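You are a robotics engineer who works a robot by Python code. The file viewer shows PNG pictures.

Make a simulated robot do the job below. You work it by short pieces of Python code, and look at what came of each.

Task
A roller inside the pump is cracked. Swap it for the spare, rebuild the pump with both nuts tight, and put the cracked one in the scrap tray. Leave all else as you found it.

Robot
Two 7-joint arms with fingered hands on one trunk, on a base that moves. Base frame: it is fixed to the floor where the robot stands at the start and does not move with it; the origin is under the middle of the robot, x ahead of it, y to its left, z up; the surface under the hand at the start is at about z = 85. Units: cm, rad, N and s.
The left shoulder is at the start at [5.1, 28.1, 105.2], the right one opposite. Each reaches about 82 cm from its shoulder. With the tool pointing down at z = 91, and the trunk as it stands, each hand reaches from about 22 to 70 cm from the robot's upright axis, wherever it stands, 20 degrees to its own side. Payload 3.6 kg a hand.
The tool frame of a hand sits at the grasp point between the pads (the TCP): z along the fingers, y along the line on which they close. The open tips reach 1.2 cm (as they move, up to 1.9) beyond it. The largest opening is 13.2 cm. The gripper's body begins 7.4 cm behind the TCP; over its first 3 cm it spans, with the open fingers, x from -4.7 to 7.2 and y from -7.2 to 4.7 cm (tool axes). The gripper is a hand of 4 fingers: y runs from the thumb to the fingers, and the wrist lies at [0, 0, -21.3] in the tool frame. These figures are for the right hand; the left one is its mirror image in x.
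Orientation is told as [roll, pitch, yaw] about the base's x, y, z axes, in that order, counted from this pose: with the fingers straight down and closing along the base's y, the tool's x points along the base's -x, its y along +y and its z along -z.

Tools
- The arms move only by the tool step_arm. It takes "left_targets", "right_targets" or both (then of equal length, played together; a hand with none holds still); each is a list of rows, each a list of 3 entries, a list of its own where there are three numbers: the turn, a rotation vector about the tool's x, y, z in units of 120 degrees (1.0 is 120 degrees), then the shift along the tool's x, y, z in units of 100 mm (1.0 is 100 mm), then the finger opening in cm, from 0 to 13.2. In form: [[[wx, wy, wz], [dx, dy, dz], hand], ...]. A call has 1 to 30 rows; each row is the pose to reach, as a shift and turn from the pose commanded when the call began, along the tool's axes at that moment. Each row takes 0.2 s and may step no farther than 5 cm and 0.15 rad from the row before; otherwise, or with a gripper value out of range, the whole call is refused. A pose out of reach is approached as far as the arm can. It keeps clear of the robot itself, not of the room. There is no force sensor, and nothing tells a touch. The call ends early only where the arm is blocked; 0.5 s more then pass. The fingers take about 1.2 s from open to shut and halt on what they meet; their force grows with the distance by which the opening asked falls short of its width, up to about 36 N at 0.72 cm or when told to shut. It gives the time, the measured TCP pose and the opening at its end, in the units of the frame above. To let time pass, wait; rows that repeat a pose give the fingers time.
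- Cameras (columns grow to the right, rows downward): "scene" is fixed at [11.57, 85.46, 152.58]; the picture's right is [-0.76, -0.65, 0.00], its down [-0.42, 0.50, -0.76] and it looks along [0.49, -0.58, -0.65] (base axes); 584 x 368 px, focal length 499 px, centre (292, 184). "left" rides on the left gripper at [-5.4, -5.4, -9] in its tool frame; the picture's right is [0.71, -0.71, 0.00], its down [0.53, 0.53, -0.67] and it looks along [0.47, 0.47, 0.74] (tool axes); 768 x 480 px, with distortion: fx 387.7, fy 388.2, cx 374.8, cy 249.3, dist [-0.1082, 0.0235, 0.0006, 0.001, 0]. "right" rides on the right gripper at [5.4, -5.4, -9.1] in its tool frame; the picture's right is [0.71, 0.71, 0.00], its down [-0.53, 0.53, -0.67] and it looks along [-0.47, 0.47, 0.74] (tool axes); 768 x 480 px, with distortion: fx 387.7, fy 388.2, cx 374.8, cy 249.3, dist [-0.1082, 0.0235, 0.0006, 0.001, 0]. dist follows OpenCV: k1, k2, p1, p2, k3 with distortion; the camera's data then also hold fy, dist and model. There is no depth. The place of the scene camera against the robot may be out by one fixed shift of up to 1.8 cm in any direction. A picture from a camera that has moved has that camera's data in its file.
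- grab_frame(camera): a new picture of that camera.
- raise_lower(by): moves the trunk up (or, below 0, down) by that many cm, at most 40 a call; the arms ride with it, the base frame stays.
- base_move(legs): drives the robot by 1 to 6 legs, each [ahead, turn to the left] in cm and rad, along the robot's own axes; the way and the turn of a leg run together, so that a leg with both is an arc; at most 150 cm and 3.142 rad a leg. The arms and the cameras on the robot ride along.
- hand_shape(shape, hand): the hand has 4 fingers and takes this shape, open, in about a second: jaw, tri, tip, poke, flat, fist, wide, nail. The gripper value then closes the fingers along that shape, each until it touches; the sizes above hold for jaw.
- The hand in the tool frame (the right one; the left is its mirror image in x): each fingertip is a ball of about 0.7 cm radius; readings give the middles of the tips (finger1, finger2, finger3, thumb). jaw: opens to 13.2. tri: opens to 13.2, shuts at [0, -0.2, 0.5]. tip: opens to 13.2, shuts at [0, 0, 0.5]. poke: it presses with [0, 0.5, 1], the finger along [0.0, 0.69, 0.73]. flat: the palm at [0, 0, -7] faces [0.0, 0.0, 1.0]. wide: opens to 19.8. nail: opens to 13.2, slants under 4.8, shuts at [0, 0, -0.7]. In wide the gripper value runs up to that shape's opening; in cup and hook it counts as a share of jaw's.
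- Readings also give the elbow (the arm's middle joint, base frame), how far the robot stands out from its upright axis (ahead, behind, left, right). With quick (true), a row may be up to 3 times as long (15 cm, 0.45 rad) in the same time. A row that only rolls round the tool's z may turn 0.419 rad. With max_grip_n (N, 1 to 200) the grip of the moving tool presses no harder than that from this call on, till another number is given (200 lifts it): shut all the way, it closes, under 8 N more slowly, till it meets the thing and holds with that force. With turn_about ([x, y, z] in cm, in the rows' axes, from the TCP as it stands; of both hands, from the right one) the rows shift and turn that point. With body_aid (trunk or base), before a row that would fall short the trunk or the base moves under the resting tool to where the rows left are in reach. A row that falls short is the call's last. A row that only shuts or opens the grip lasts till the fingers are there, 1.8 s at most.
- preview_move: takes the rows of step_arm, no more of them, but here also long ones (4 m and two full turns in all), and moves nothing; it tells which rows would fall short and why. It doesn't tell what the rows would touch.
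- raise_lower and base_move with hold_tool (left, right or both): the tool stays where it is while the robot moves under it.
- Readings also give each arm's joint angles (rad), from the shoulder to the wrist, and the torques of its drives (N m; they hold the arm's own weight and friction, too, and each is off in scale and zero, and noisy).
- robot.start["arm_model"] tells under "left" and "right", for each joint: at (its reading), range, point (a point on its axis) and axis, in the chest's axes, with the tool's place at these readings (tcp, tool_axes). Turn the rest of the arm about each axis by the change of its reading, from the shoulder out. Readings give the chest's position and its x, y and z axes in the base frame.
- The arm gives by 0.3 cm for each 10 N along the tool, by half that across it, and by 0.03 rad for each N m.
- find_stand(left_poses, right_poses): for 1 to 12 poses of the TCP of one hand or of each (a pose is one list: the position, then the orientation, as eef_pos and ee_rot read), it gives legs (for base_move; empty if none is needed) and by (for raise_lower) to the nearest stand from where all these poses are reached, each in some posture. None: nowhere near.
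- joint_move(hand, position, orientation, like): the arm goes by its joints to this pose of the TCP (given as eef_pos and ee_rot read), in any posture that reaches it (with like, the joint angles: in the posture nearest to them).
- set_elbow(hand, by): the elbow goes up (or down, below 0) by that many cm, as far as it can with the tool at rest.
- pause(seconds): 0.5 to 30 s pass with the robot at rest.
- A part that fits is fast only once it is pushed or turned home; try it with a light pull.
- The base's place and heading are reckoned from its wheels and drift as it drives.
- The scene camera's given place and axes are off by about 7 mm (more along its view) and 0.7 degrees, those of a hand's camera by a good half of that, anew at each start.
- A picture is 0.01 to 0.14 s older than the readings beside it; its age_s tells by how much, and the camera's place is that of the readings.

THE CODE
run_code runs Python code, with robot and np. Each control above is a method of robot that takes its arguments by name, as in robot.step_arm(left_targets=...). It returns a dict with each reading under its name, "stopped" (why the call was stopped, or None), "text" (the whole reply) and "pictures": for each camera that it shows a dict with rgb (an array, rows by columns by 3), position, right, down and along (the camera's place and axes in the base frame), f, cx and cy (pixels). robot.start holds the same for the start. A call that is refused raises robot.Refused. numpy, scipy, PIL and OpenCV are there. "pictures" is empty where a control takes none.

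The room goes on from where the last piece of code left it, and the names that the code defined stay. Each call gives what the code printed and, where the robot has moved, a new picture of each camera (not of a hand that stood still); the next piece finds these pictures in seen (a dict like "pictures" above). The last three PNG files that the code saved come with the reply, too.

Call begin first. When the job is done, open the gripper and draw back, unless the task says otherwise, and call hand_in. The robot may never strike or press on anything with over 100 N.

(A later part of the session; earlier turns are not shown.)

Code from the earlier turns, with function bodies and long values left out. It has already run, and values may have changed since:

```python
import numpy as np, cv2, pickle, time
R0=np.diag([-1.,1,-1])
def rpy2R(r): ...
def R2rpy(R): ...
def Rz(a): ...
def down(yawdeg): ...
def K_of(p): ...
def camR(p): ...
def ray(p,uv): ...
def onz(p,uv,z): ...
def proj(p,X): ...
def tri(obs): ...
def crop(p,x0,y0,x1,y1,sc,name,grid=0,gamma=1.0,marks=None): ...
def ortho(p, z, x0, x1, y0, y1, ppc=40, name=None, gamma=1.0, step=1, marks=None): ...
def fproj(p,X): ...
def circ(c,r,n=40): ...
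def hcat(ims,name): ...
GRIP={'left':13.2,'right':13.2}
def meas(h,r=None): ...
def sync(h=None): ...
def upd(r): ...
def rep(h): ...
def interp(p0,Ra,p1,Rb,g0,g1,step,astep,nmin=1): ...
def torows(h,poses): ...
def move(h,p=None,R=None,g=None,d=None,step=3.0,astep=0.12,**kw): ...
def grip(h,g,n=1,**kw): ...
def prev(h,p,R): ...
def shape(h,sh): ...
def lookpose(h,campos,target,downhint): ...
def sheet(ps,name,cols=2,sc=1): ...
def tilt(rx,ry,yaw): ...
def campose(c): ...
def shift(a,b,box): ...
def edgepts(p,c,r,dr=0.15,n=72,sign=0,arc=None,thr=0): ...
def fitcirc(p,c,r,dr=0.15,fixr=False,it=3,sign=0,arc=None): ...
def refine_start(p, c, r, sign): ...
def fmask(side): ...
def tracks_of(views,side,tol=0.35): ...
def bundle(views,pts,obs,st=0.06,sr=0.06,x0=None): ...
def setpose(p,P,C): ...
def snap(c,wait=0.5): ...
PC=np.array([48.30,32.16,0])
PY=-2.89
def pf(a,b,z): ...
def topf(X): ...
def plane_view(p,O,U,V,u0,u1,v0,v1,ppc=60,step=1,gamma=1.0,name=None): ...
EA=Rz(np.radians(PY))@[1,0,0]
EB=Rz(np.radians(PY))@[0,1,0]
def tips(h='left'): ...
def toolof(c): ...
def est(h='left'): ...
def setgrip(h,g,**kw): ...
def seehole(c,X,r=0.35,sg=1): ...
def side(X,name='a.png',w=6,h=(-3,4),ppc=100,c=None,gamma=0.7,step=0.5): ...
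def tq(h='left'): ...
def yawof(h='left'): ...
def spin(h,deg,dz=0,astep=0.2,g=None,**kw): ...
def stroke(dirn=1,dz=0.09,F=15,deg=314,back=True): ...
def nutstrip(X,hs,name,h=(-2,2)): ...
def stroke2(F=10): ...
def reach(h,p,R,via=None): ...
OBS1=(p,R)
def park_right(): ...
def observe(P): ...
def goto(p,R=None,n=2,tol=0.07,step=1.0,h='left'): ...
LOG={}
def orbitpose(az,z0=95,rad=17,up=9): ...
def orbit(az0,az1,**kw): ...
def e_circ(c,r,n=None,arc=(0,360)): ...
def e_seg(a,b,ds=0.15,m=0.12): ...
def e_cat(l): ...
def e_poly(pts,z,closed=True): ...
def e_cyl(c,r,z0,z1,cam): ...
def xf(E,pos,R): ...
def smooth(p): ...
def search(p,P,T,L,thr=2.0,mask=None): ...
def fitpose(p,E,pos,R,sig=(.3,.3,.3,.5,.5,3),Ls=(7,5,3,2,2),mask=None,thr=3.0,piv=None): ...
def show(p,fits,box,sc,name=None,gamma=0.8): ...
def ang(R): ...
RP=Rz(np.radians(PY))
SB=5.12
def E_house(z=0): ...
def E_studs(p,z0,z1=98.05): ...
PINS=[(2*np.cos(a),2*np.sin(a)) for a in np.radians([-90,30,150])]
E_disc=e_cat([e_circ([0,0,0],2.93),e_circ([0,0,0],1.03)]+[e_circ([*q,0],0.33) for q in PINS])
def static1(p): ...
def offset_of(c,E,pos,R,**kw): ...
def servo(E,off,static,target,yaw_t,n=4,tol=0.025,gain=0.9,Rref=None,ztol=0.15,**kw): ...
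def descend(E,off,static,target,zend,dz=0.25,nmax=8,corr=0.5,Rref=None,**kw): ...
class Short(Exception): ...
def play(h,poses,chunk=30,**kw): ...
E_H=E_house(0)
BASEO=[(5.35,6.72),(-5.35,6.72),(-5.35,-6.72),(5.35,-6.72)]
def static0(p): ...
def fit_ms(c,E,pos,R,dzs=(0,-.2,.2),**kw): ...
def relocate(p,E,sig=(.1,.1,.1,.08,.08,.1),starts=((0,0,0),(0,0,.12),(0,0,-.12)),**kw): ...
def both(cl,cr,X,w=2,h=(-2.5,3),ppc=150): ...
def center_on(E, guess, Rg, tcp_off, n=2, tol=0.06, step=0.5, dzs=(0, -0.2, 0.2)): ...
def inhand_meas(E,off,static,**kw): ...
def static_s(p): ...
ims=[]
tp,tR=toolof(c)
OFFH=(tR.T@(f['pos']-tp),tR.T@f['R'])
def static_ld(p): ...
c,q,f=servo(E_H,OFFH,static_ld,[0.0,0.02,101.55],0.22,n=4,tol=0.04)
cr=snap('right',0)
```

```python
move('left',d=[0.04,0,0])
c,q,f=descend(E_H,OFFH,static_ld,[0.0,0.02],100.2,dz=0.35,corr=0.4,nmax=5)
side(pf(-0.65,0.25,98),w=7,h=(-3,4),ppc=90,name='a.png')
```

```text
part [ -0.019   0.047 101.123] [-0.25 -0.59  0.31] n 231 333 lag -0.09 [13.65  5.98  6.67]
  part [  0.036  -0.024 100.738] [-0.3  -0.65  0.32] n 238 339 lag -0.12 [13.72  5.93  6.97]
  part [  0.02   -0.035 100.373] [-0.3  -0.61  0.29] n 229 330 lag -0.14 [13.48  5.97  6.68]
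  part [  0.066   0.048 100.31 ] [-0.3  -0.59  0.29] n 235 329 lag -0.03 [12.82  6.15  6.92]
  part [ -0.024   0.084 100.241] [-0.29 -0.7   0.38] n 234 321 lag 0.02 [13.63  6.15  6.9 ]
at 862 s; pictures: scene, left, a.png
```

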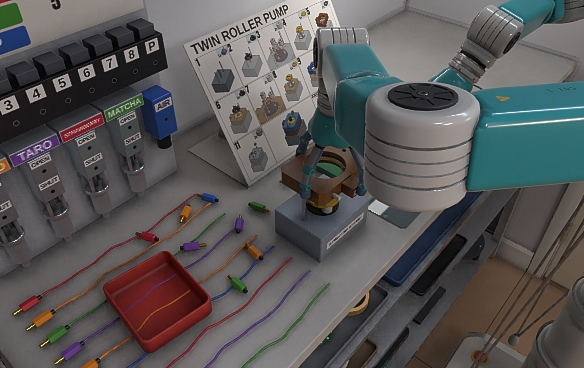

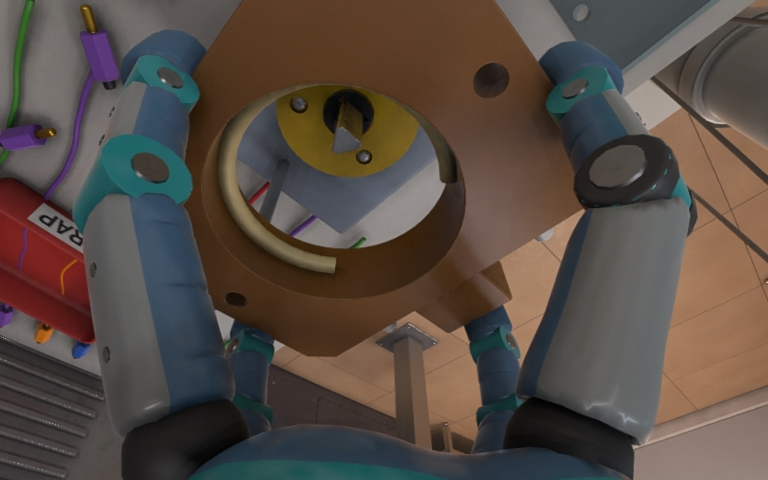

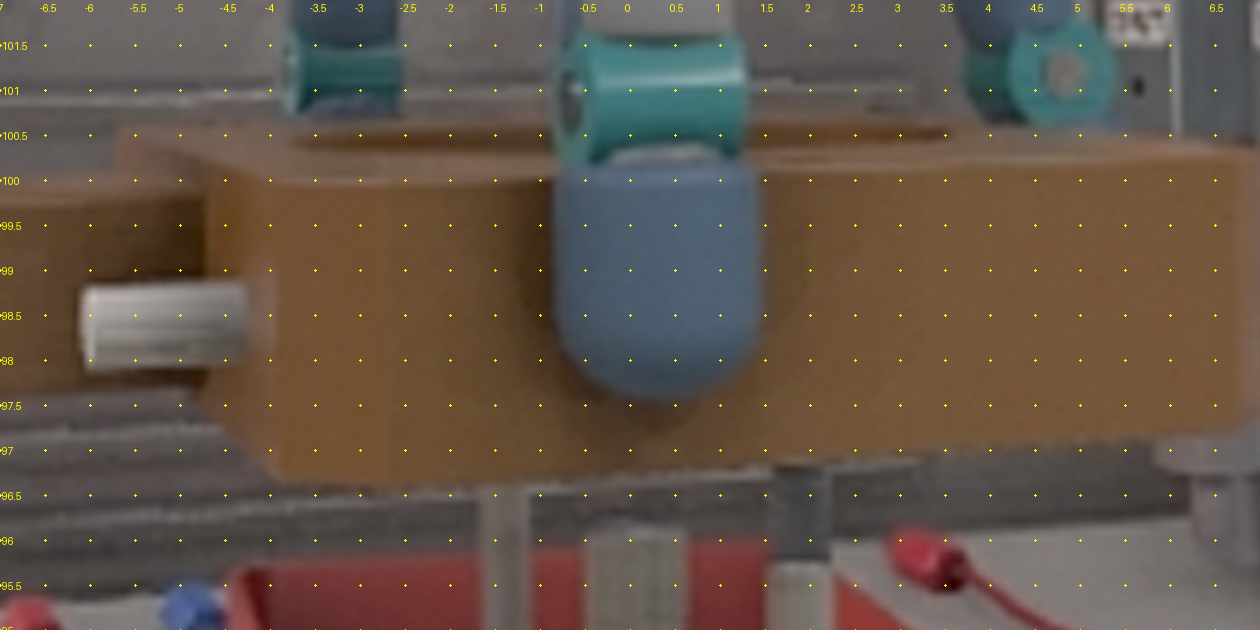

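```python
c,q,f=descend(E_H,OFFH,static_ld,[0.0,0.02],93.75,dz=0.6,corr=0.3,nmax=12)
rep('left'); side(pf(-0.65,0.25,93),w=7,h=(-4,4),ppc=90,name='a.png')
```

```text
part [-0.089 -0.002 99.593] [-0.24 -0.6   0.24] n 235 317 lag -0.06 [13.35  6.18  7.11]
  part [ 0.011  0.014 99.007] [-0.34 -0.74  0.22] n 231 312 lag -0.05 [13.87  5.84  6.74]
  part [ 0.08   0.014 98.435] [-0.51 -0.61  0.28] n 238 279 lag -0.02 [14.12  6.69  7.27]
  part [ 0.077 -0.021 97.763] [-0.69 -0.74  0.26] n 218 241 lag -0.09 [13.78  6.19  6.97]
  part [ 0.083 -0.005 97.278] [-0.68 -0.72  0.34] n 216 213 lag 0.02 [14.13  5.85  6.87]
  part [ 0.088  0.002 96.588] [-0.59 -0.62  0.27] n 219 213 lag -0.07 [14.13  5.8   6.72]
  part [-0.004  0.072 96.035] [-0.6  -0.49  0.29] n 238 207 lag -0.02 [13.74  6.46  6.58]
  part [ 0.032 -0.041 95.479] [-0.67 -0.61  0.39] n 226 221 lag 0.02 [13.58  6.58  6.96]
  part [-0.026 -0.052 94.962] [-0.54 -0.68  0.5 ] n 229 237 lag 0.11 [13.21  6.54  6.29]
  part [-0.03   0.019 94.27 ] [-0.82 -0.61  0.4 ] n 229 234 lag 0.02 [13.75  6.48  6.68]
  part [ 0.016  0.014 93.828] [-0.63 -0.69  0.46] n 233 227 lag 0.09 [13.55  6.29  6.92]
  part [ 0.036 -0.028 93.799] [-0.46 -0.57  0.48] n 234 224 lag 0.14 [13.1   5.52  6.5 ]
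left t 885.3 pos [46.54, 32.38, 93.31] rpy [ 0.1  0.1 -2.9] w 11.63 q [1.093, 1.096, -1.312, 1.679, -1.712, 1.29, -0.803] | cmd [46.55 32.5  93.2 ]
at 885 s; pictures: scene, left, a.png
```

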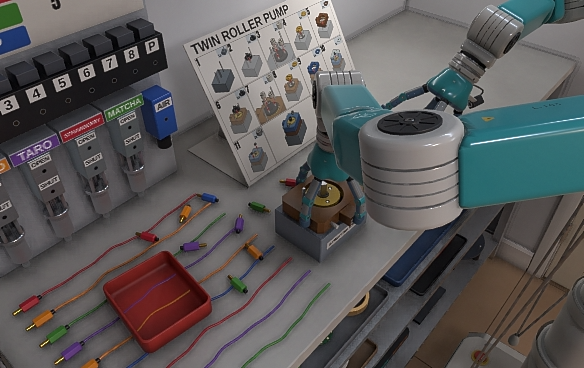

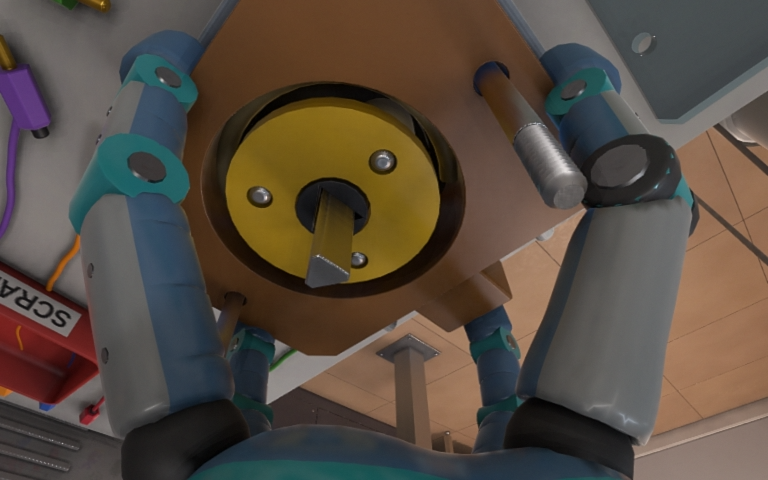

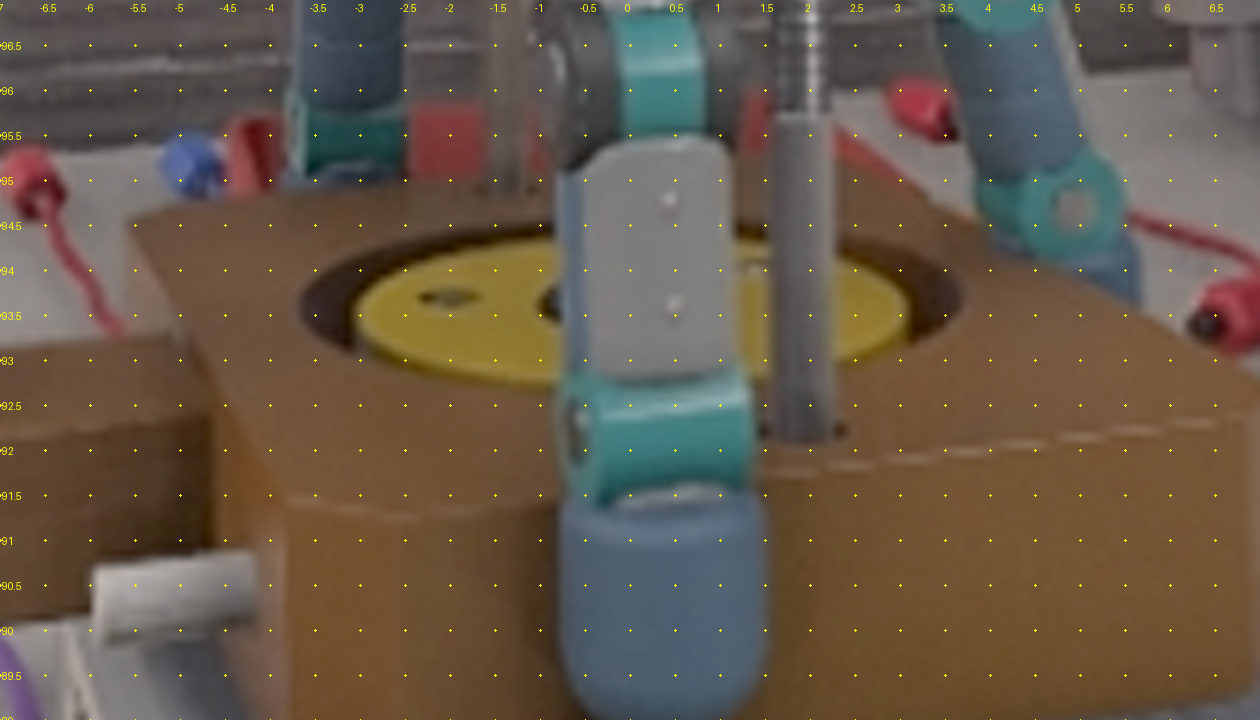

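```python
move('left',d=[0,0,-0.06]); grip('left',14.8); LOG['brown_done']=snap('left'); r1=snap('right',0)
move('left',d=[0,0,3],step=0.6); move('left',d=[0,0,7],step=1.5); shape('left','jaw'); move('left',[48.4,32.3,102.5],down(PY-45+2.5)); setgrip('left',7.2)
ims=[]
for z in (100,97.5):
    c=goto(pf(0,0.02,z),n=1); LOG['shaft_%d'%z]=c
    q=relocate(c,static1(c)); f=fit_ms(q,E_disc,pf(0,0,93.5),Rz(np.radians(PY+2.5))); print(q['fit']['x'],q['fit']['n'],topf(f['pos']),ang(RP.T@f['R']),f['n'])
    ims.append(plane_view(q,pf(0,0,96.15),-EB,EA,-1.5,1.5,-1.5,1.5,250,step=0.25))
hcat(ims,'a.png'); crop(r1['rgb'][::-1,::-1],240,190,480,350,5,'b.png',gamma=0.7)
```

```text
goto err [-0.08  0.01  0.04] rot [-0.19 -0.13 -0.14]
[ 0.054 -0.102  0.133 -0.015  0.144  0.142] 380 [ 0.021  0.076 93.592] [-0.243 -0.149  2.034] 229
goto err [-0.03  0.09 -0.08] rot [-0.17 -0.1  -0.16]
[ 0.124  0.003  0.263 -0.161  0.238  0.128] 367 [ 0.024  0.025 93.605] [-0.084 -0.192  2.015] 215
at 901 s; pictures: scene, left, a.png, b.png
```

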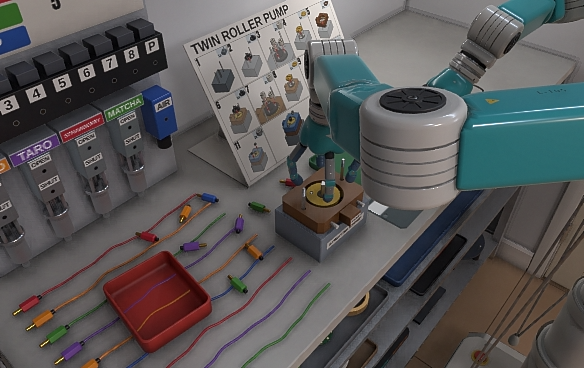

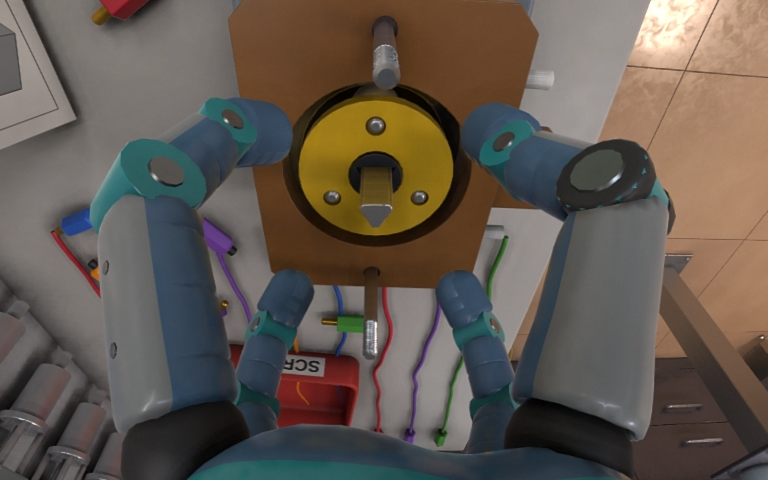

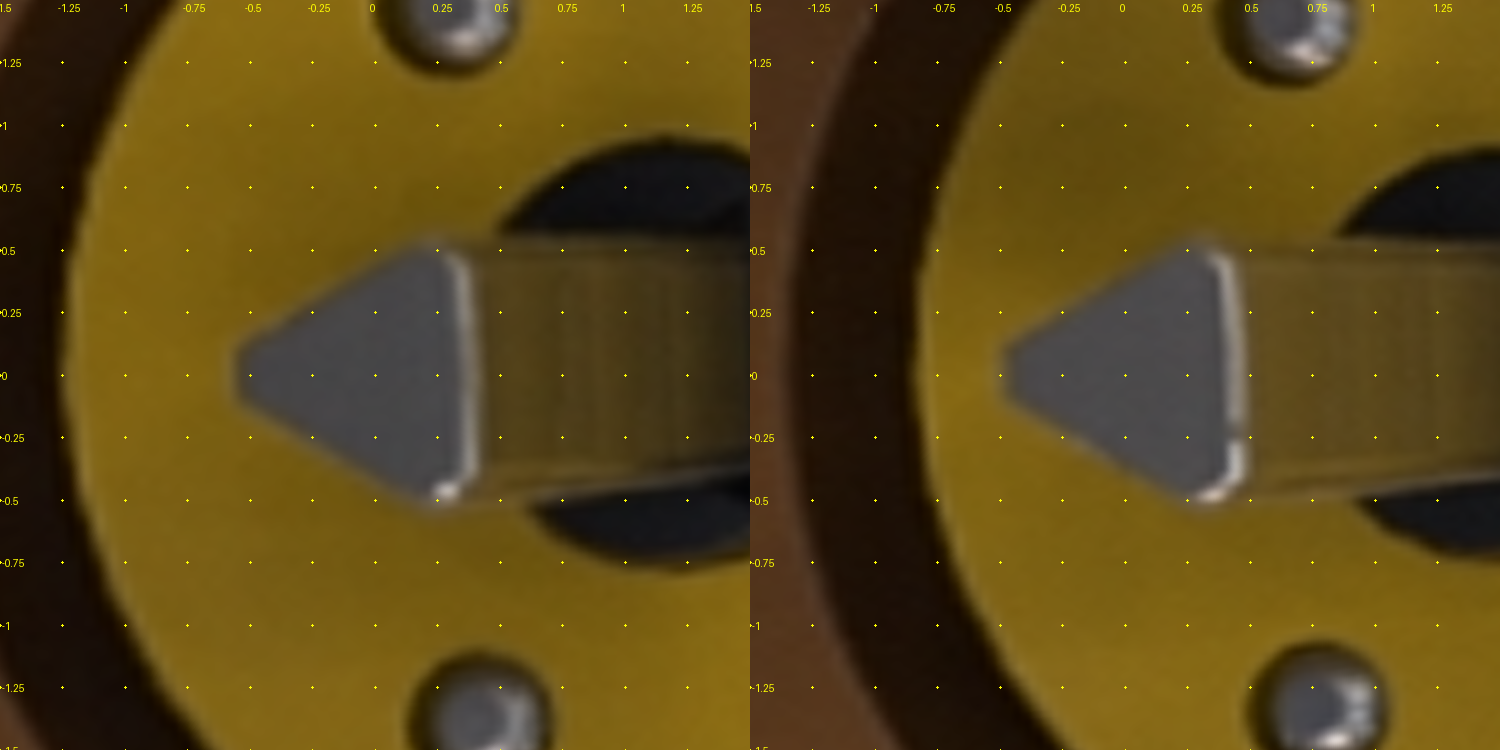

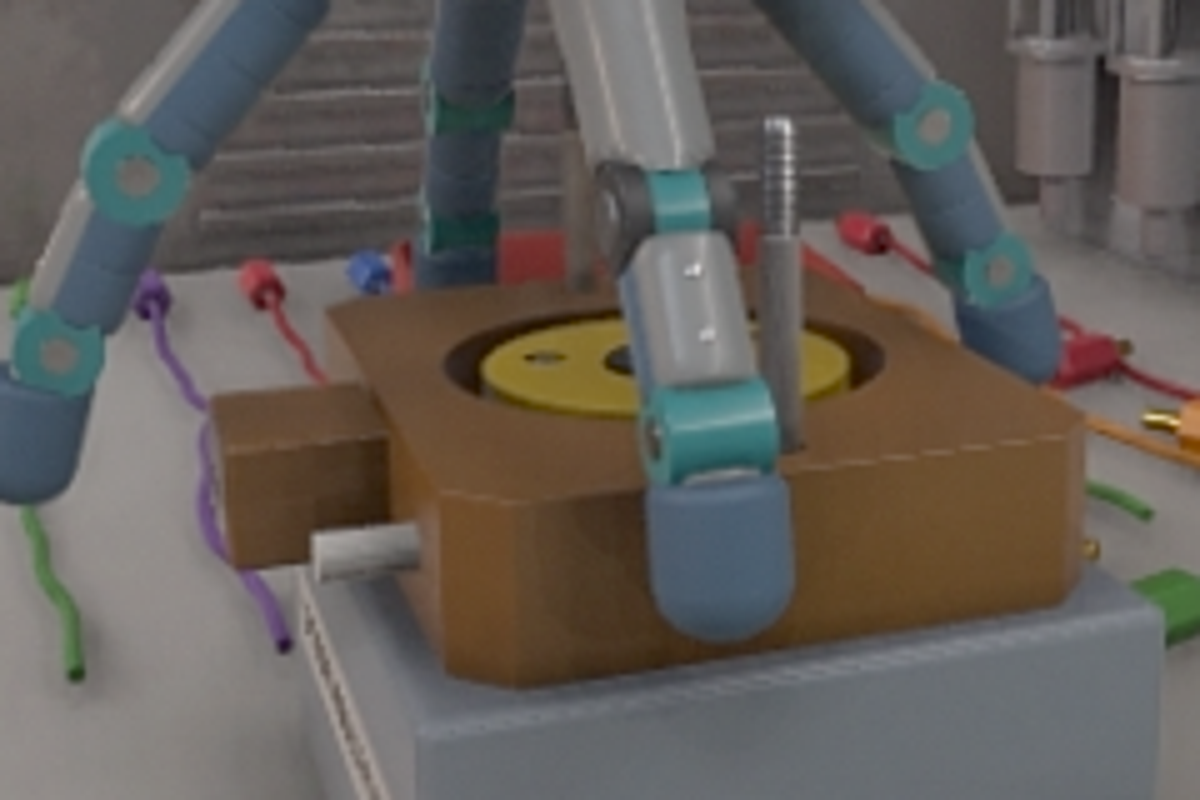

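```python
move('left',d=[0,0,4]); move('left',R=down(PY+45+2.7),astep=0.15)
ims=[]
for z in (100,97.5):
    c=goto(pf(0,0.02,z),n=1); LOG['shaftb_%d'%z]=c
    q=relocate(c,static1(c)); f=fit_ms(q,E_disc,pf(0,0,93.5),Rz(np.radians(PY+2.5))); print(q['fit']['x'],q['fit']['n'],topf(f['pos']),ang(RP.T@f['R']),f['n'])
    ims.append(plane_view(q,pf(0,0,96.15),-EB,EA,-1.5,1.5,-1.5,1.5,250,step=0.25))
hcat(ims,'a.png'); LOG['shaft_r']=snap('right',0)
move('left',d=[0,0,5],step=1.5); park_right()
print(reach('left',[45.7,-4,88.5],down(45),via=[[45.7,-4,102]])[1][:200])
```

```text
goto err [-0.   -0.   -0.03] rot [-0.22  0.11  0.02]
[ 0.098  0.03   0.1    0.048  0.049 -0.031] 296 [ 0.022  0.037 93.601] [-0.083 -0.127  3.28 ] 229
goto err [ 0.02 -0.11 -0.07] rot [-0.21  0.11 -0.01]
[ 0.036  0.07   0.064 -0.011  0.035 -0.079] 286 [ 0.029  0.034 93.604] [ 0.031 -0.155  3.022] 220
every row is in reach
left fingertips at the last pose, as now bent (base frame): [[48.6, -1.1, 88.0], [42.6, -1.1, 88.0], [42.6, -7.0, 88.0], [48.6, -7.1, 88.0]]
at 914 s; pictures: scene, right, left, a.png
```

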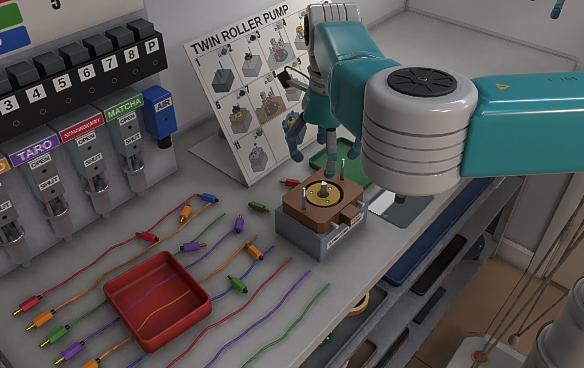

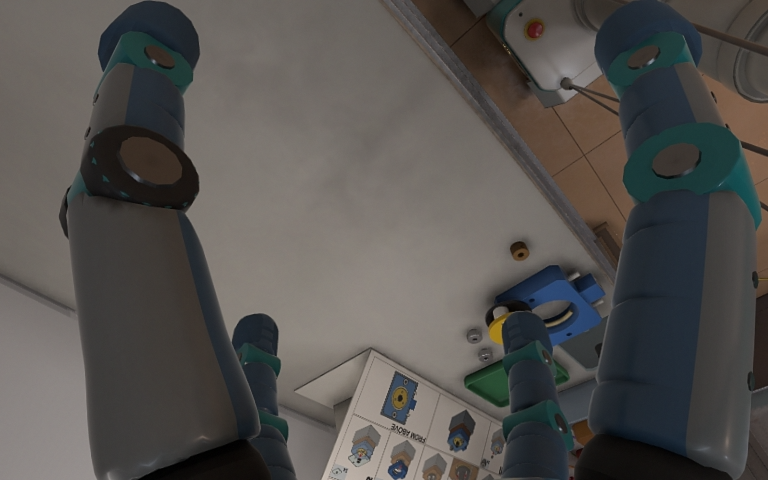

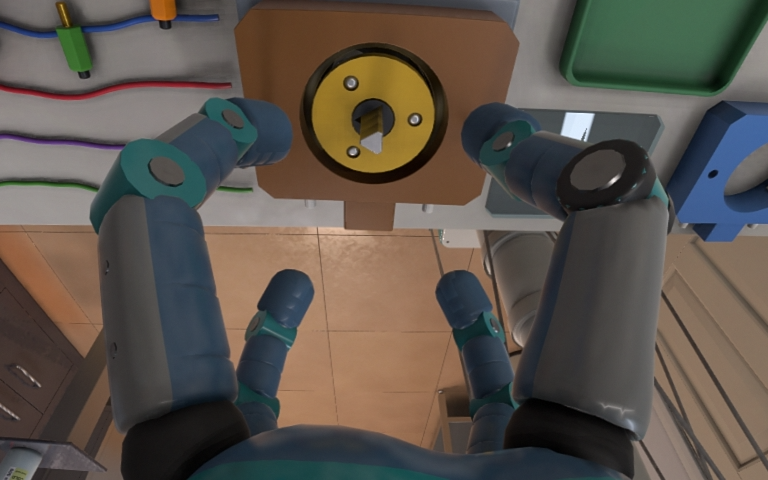

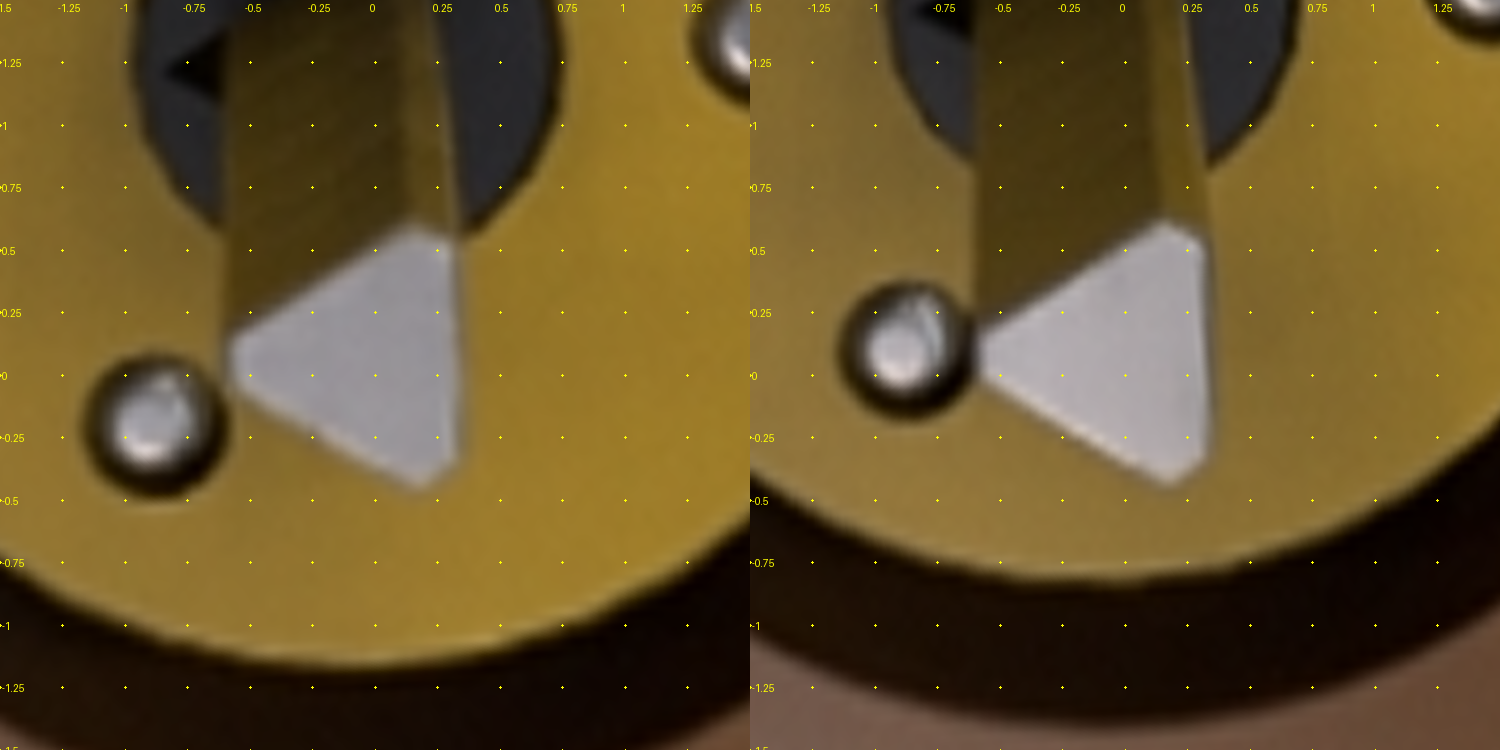

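```python
move('left',[45.75,-3.9,102],down(44.5)); move('left',[45.75,-3.9,93],step=1.5)
c,f=center_on(E_disc,[45.7,-4.0,90.0],Rz(-0.008),[0,0,1.5],n=1)
c,f=center_on(E_disc,[45.7,-4.0,90.0],Rz(-0.008),[0,0,-1.42],n=2,tol=0.07)
hcat([crop(x,220,80,540,380,2.6,None) for x in (LOG['rot_pre'],c)],'a.png')
```

```text
part [45.75 -4.06 89.93] [ 0.2 -0.1 -0.5] 214 err [ 0.06 -0.03 -1.3 ]
  part [45.73 -3.9  90.02] [0.2 0.  0.9] 212 err [ 0.07 -0.03 -0.1 ]
  part [45.73 -3.89 90.02] [0.3 0.  0.9] 215 err [ 0.06 -0.03 -3.03]
  part [45.67 -3.97 89.95] [-0.  -0.1  0.8] 215 err [-0.13  0.15 -0.04]
  part [45.79 -4.04 90.01] [-0.  -0.1 -0.5] 213 err [-0.08 -0.01 -0.06]
at 924 s; pictures: scene, left, a.png
```

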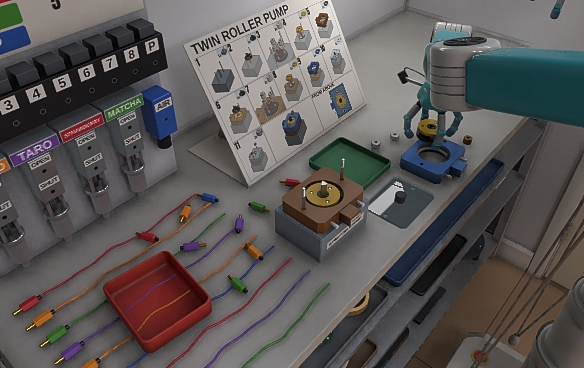

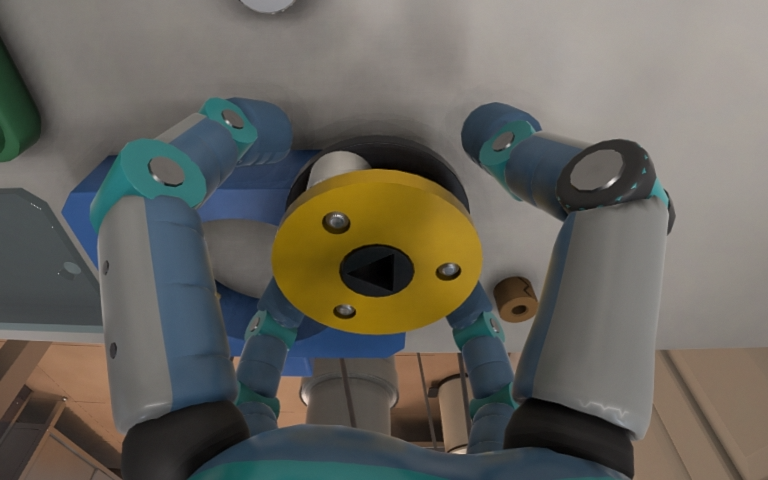

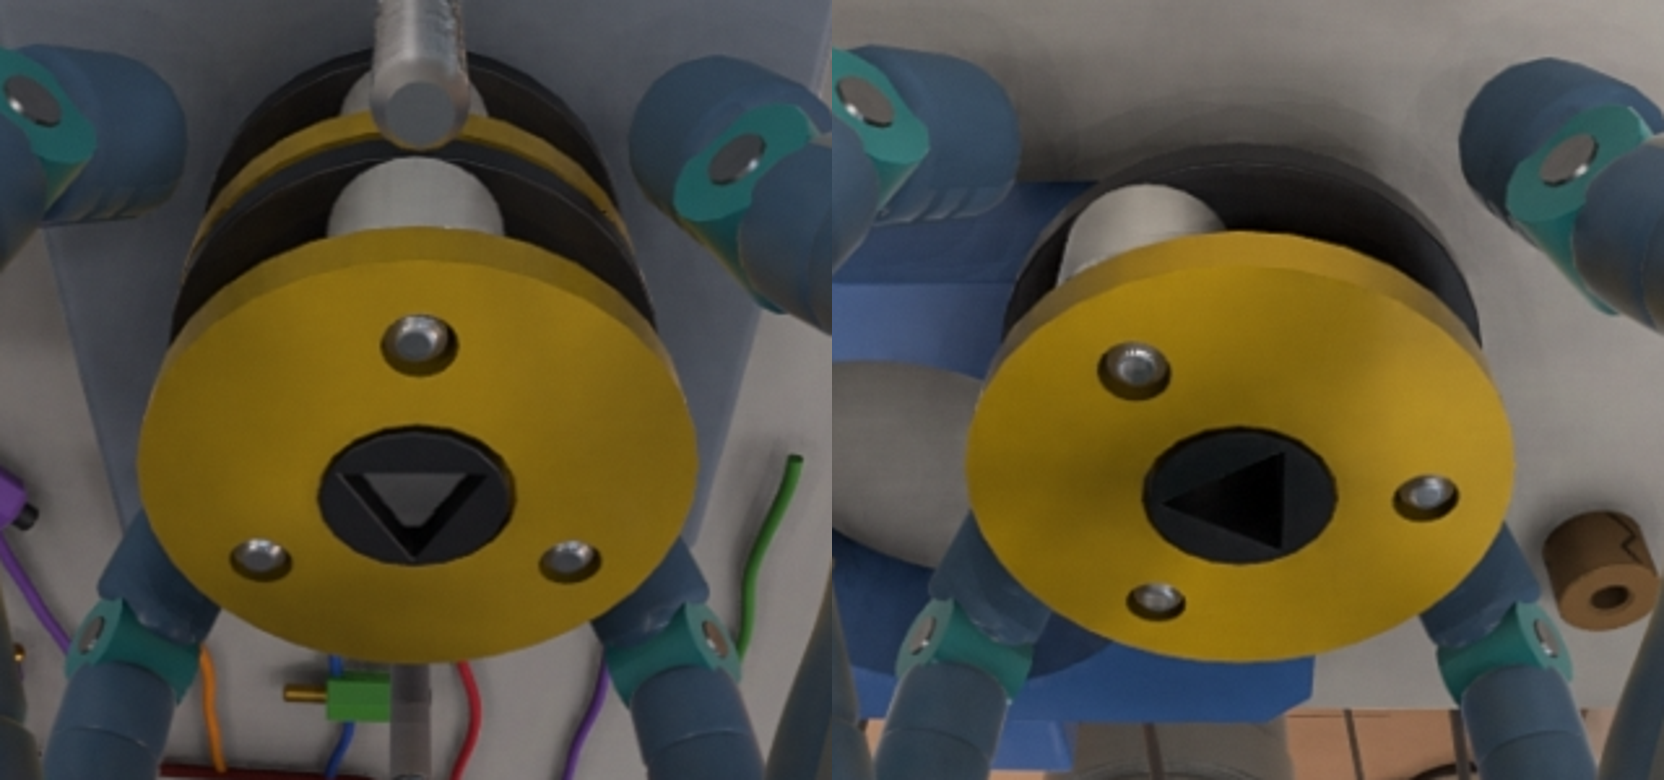

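```python
E_disc=e_cat([e_circ([0,0,0],2.93),e_circ([0,0,0],1.04)]+[e_circ([*q,0],0.355) for q in PINS])
move('left',d=[-0.04,0,-0.03]); grip('left',0,max_grip_n=8); rep('left'); move('left',d=[0,0,2],step=0.4); c=snap('left')
tp,tR=toolof(c); f=fit_ms(c,E_disc,tp+[0,0,1.45],Rz(0.0)); OFFR=(tR.T@(f['pos']-tp),tR.T@f['R']); print(OFFR[0],ang(f['R']),f['n'])
U=f['R']
hcat([plane_view(c,f['pos']+U[:,2]*0.12,-U[:,1],U[:,0],-1.5,1.5,-1.5,1.5,230,step=0.25,gamma=0.5),plane_view(c,f['pos']-U[:,2]*2.47,-U[:,1],U[:,0],-3.5,3.5,0,3.5,150,step=0.5,gamma=0.6,name=None)],'a.png')
f2=fitcirc(c,f['pos']-U[:,2]*2.47,2.93,0.15,fixr=True,arc=(-0.7,0.5)); print('plate',f2[0]-(f['pos']-U[:,2]*2.47),f2)
```

```text
left t 925.8 pos [45.63, -3.86, 88.64] rpy [ 0.  -0.1 44.5] w 5.51 q [1.311, 0.086, -1.433, 1.025, -1.789, 1.318, 0.41] | cmd [45.72 -3.84 88.61]
[-0.028  0.048 -1.381] [-0.117 -0.145 -0.226] 260
plate [-0.017 -0.009  0.   ] (array([45.585, -3.963, 89.45 ]), 2.93, 0.9583333333333334)
at 928 s; pictures: scene, left, a.png
```

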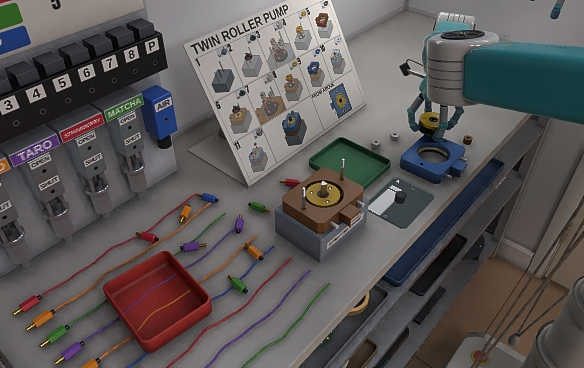

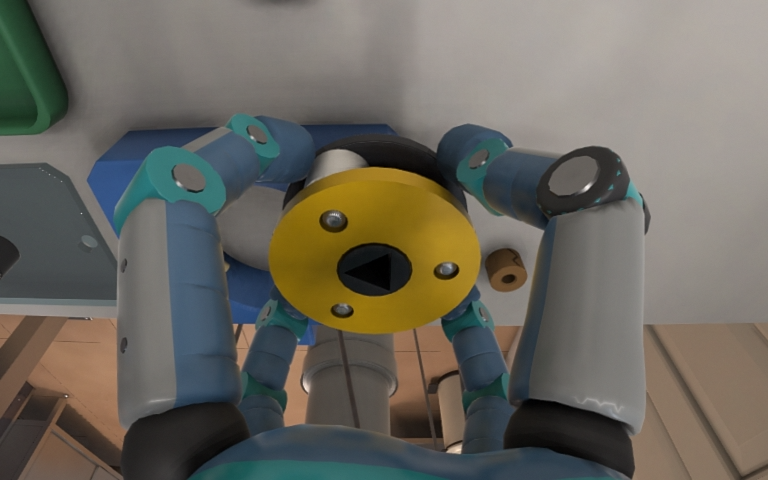

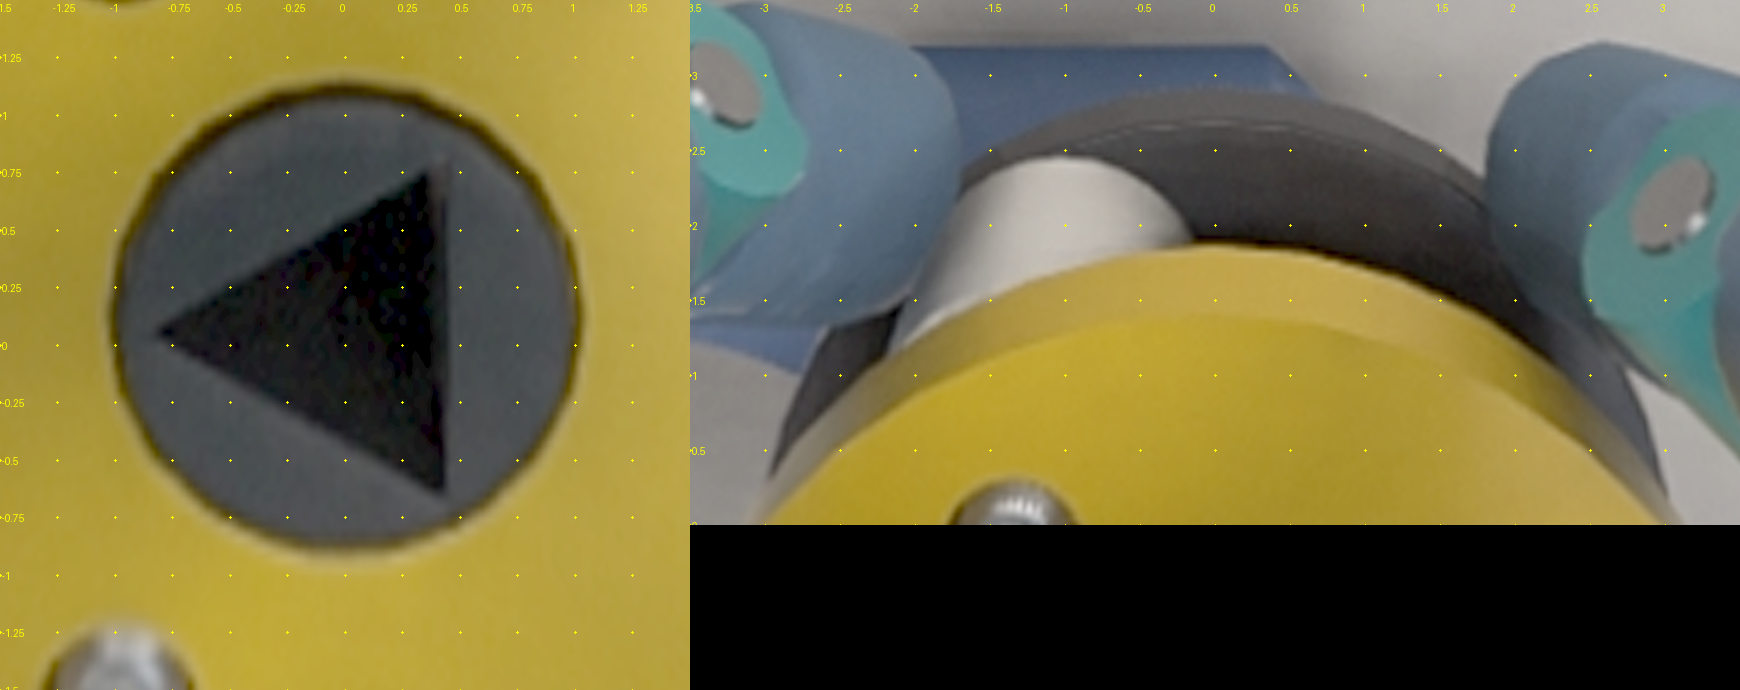

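```python
move('left',d=[0,0,12],step=2); move('left',[48.45,32.3,102.5],down(44.5+PY+2.7)); observe(OBS1)
move('left',[48.45,32.3,97.7],step=0.8)
c,q,f=servo(E_disc,OFFR,static1,[0.02,0.03,98.85],2.5,n=5,tol=0.03)
show(q,[q['fit'],f],(160,0,600,400),2.4,'b.png'); cr=snap('right',0)
hcat([side(pf(-0.65,0.25,96),w=4.5,h=(-3,4),ppc=100,c=x)[0] for x in (LOG['rot_3r'],cr)],'a.png')
```

```text
part [-0.     0.076 99.007] [-0.25 -0.11  2.65] n 256 230 cam [ 0.11 -0.04 -0.09  0.06  0.05  0.16] cmd [48.45 32.3  97.7 ]
  part [ 0.032 -0.026 98.794] [-0.09 -0.11  2.79] n 251 219 cam [-0.   -0.05  0.06 -0.    0.08 -0.  ] cmd [48.47 32.26 97.56]
  part [ 0.062  0.076 98.777] [-0.12  0.04  2.29] n 249 226 cam [ 0.05  0.12 -0.    0.    0.06  0.03] cmd [48.46 32.31 97.56]
  part [ 0.016  0.092 98.757] [-0.15  0.    2.27] n 251 219 cam [ 0.05  0.11 -0.    0.02  0.07  0.06] cmd [48.42 32.27 97.56]
  part [ 0.046 -0.024 98.816] [-0.15 -0.05  2.82] n 252 213 cam [-0.05  0.06  0.05  0.03  0.06  0.02] cmd [48.42 32.21 97.56]
  part [-0.011 -0.007 98.799] [-0.1  -0.03  2.71] n 250 222 cam [-0.04  0.08  0.05 -0.01  0.04  0.12] cmd [48.4  32.26 97.56]
at 943 s; pictures: scene, right, left, b.png, a.png
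```

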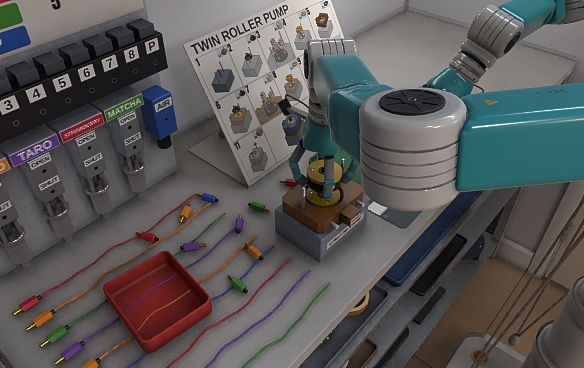

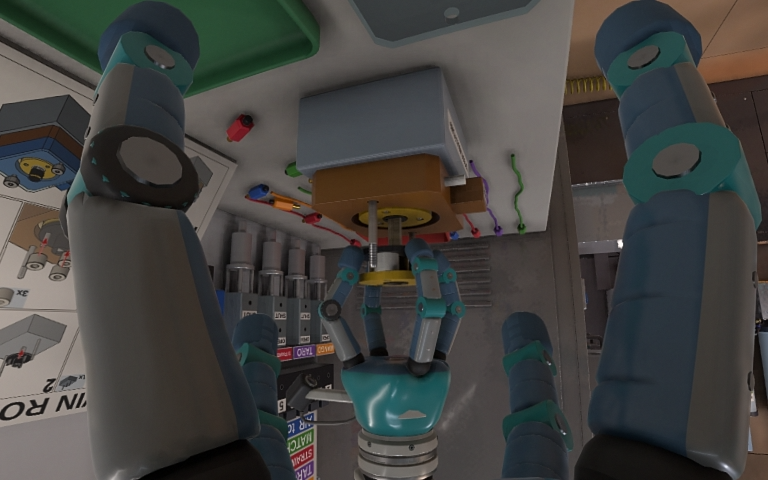

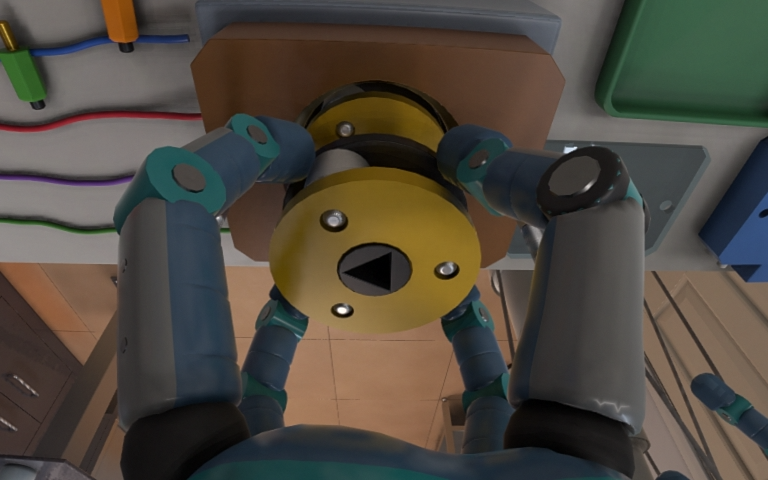

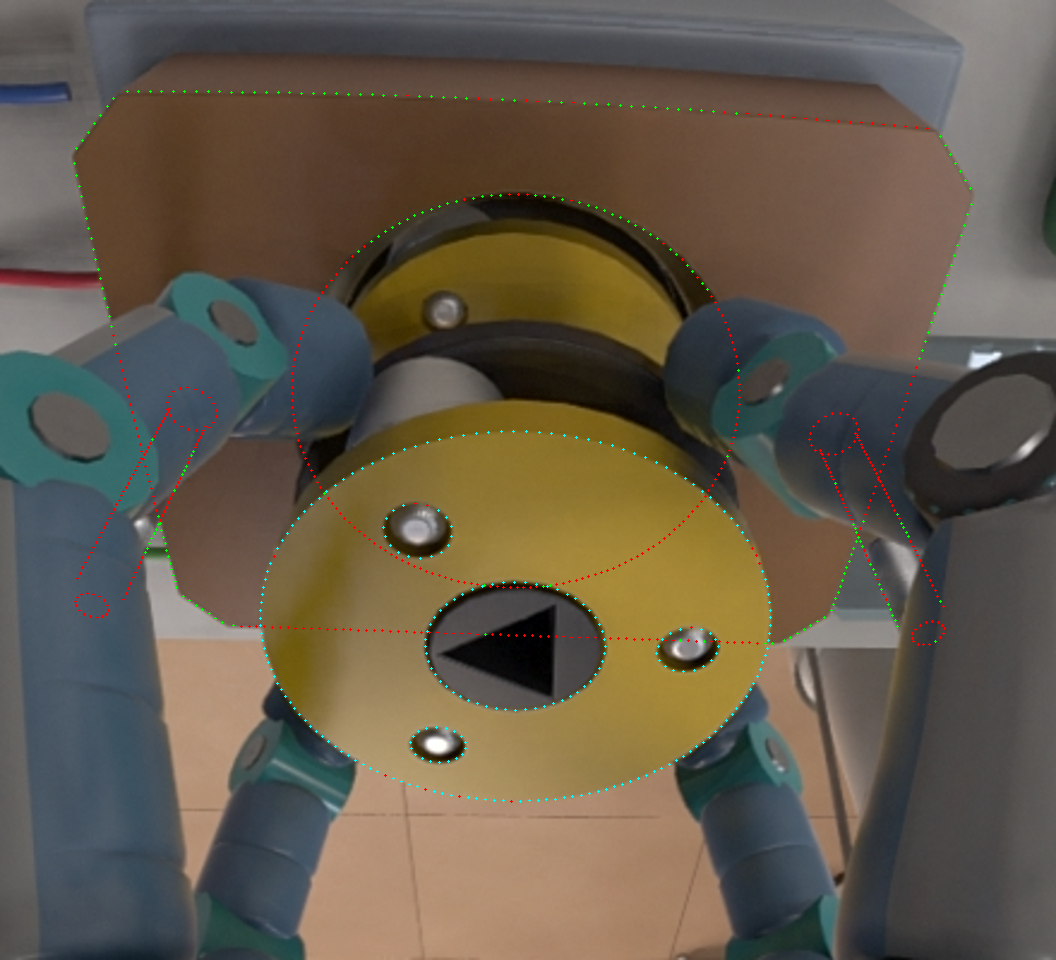

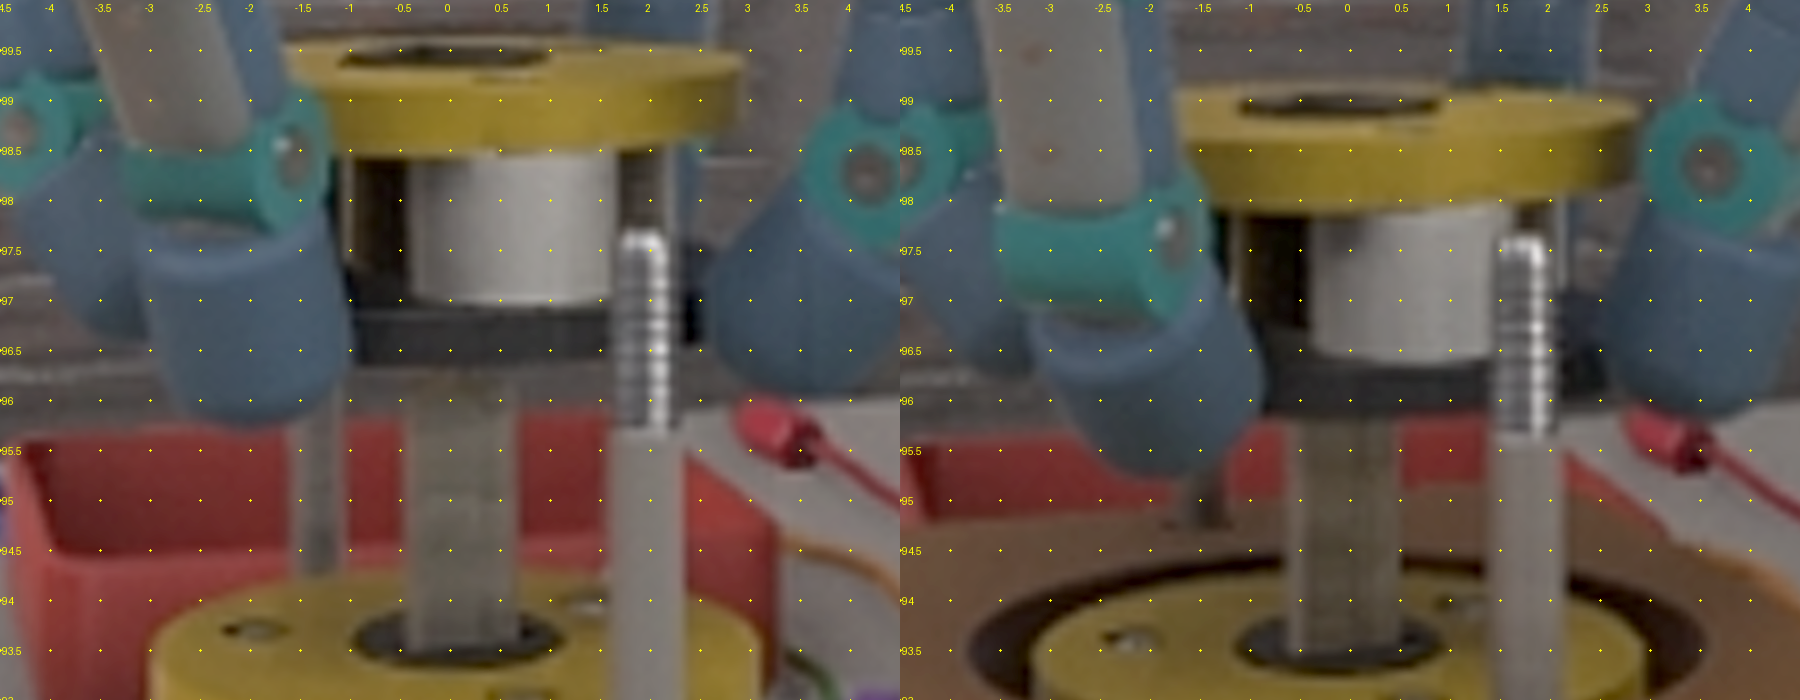

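```python
c,q,f=descend(E_disc,OFFR,static1,[0.01,0.03],97.9,dz=0.25,corr=0.4,nmax=4)
side(pf(-0.65,0.25,96),w=4.5,h=(-3,4),ppc=100,name='a.png')
```

```text
part [ 0.007  0.016 98.484] [0.16 0.05 2.78] n 252 212 lag -0.07 [13.48  6.27  6.21]
  part [ 0.028 -0.04  98.371] [0.14 0.17 2.68] n 252 225 lag 0.07 [13.19  5.96  6.2 ]
  part [ 0.057  0.042 98.253] [0.2  0.42 2.67] n 256 204 lag 0.20 [12.89  5.03  5.65]
  part [ 0.014  0.048 97.883] [0.17 0.2  2.67] n 252 214 lag 0.08 [13.53  6.7   6.38]
at 949 s; pictures: scene, left, a.png
```

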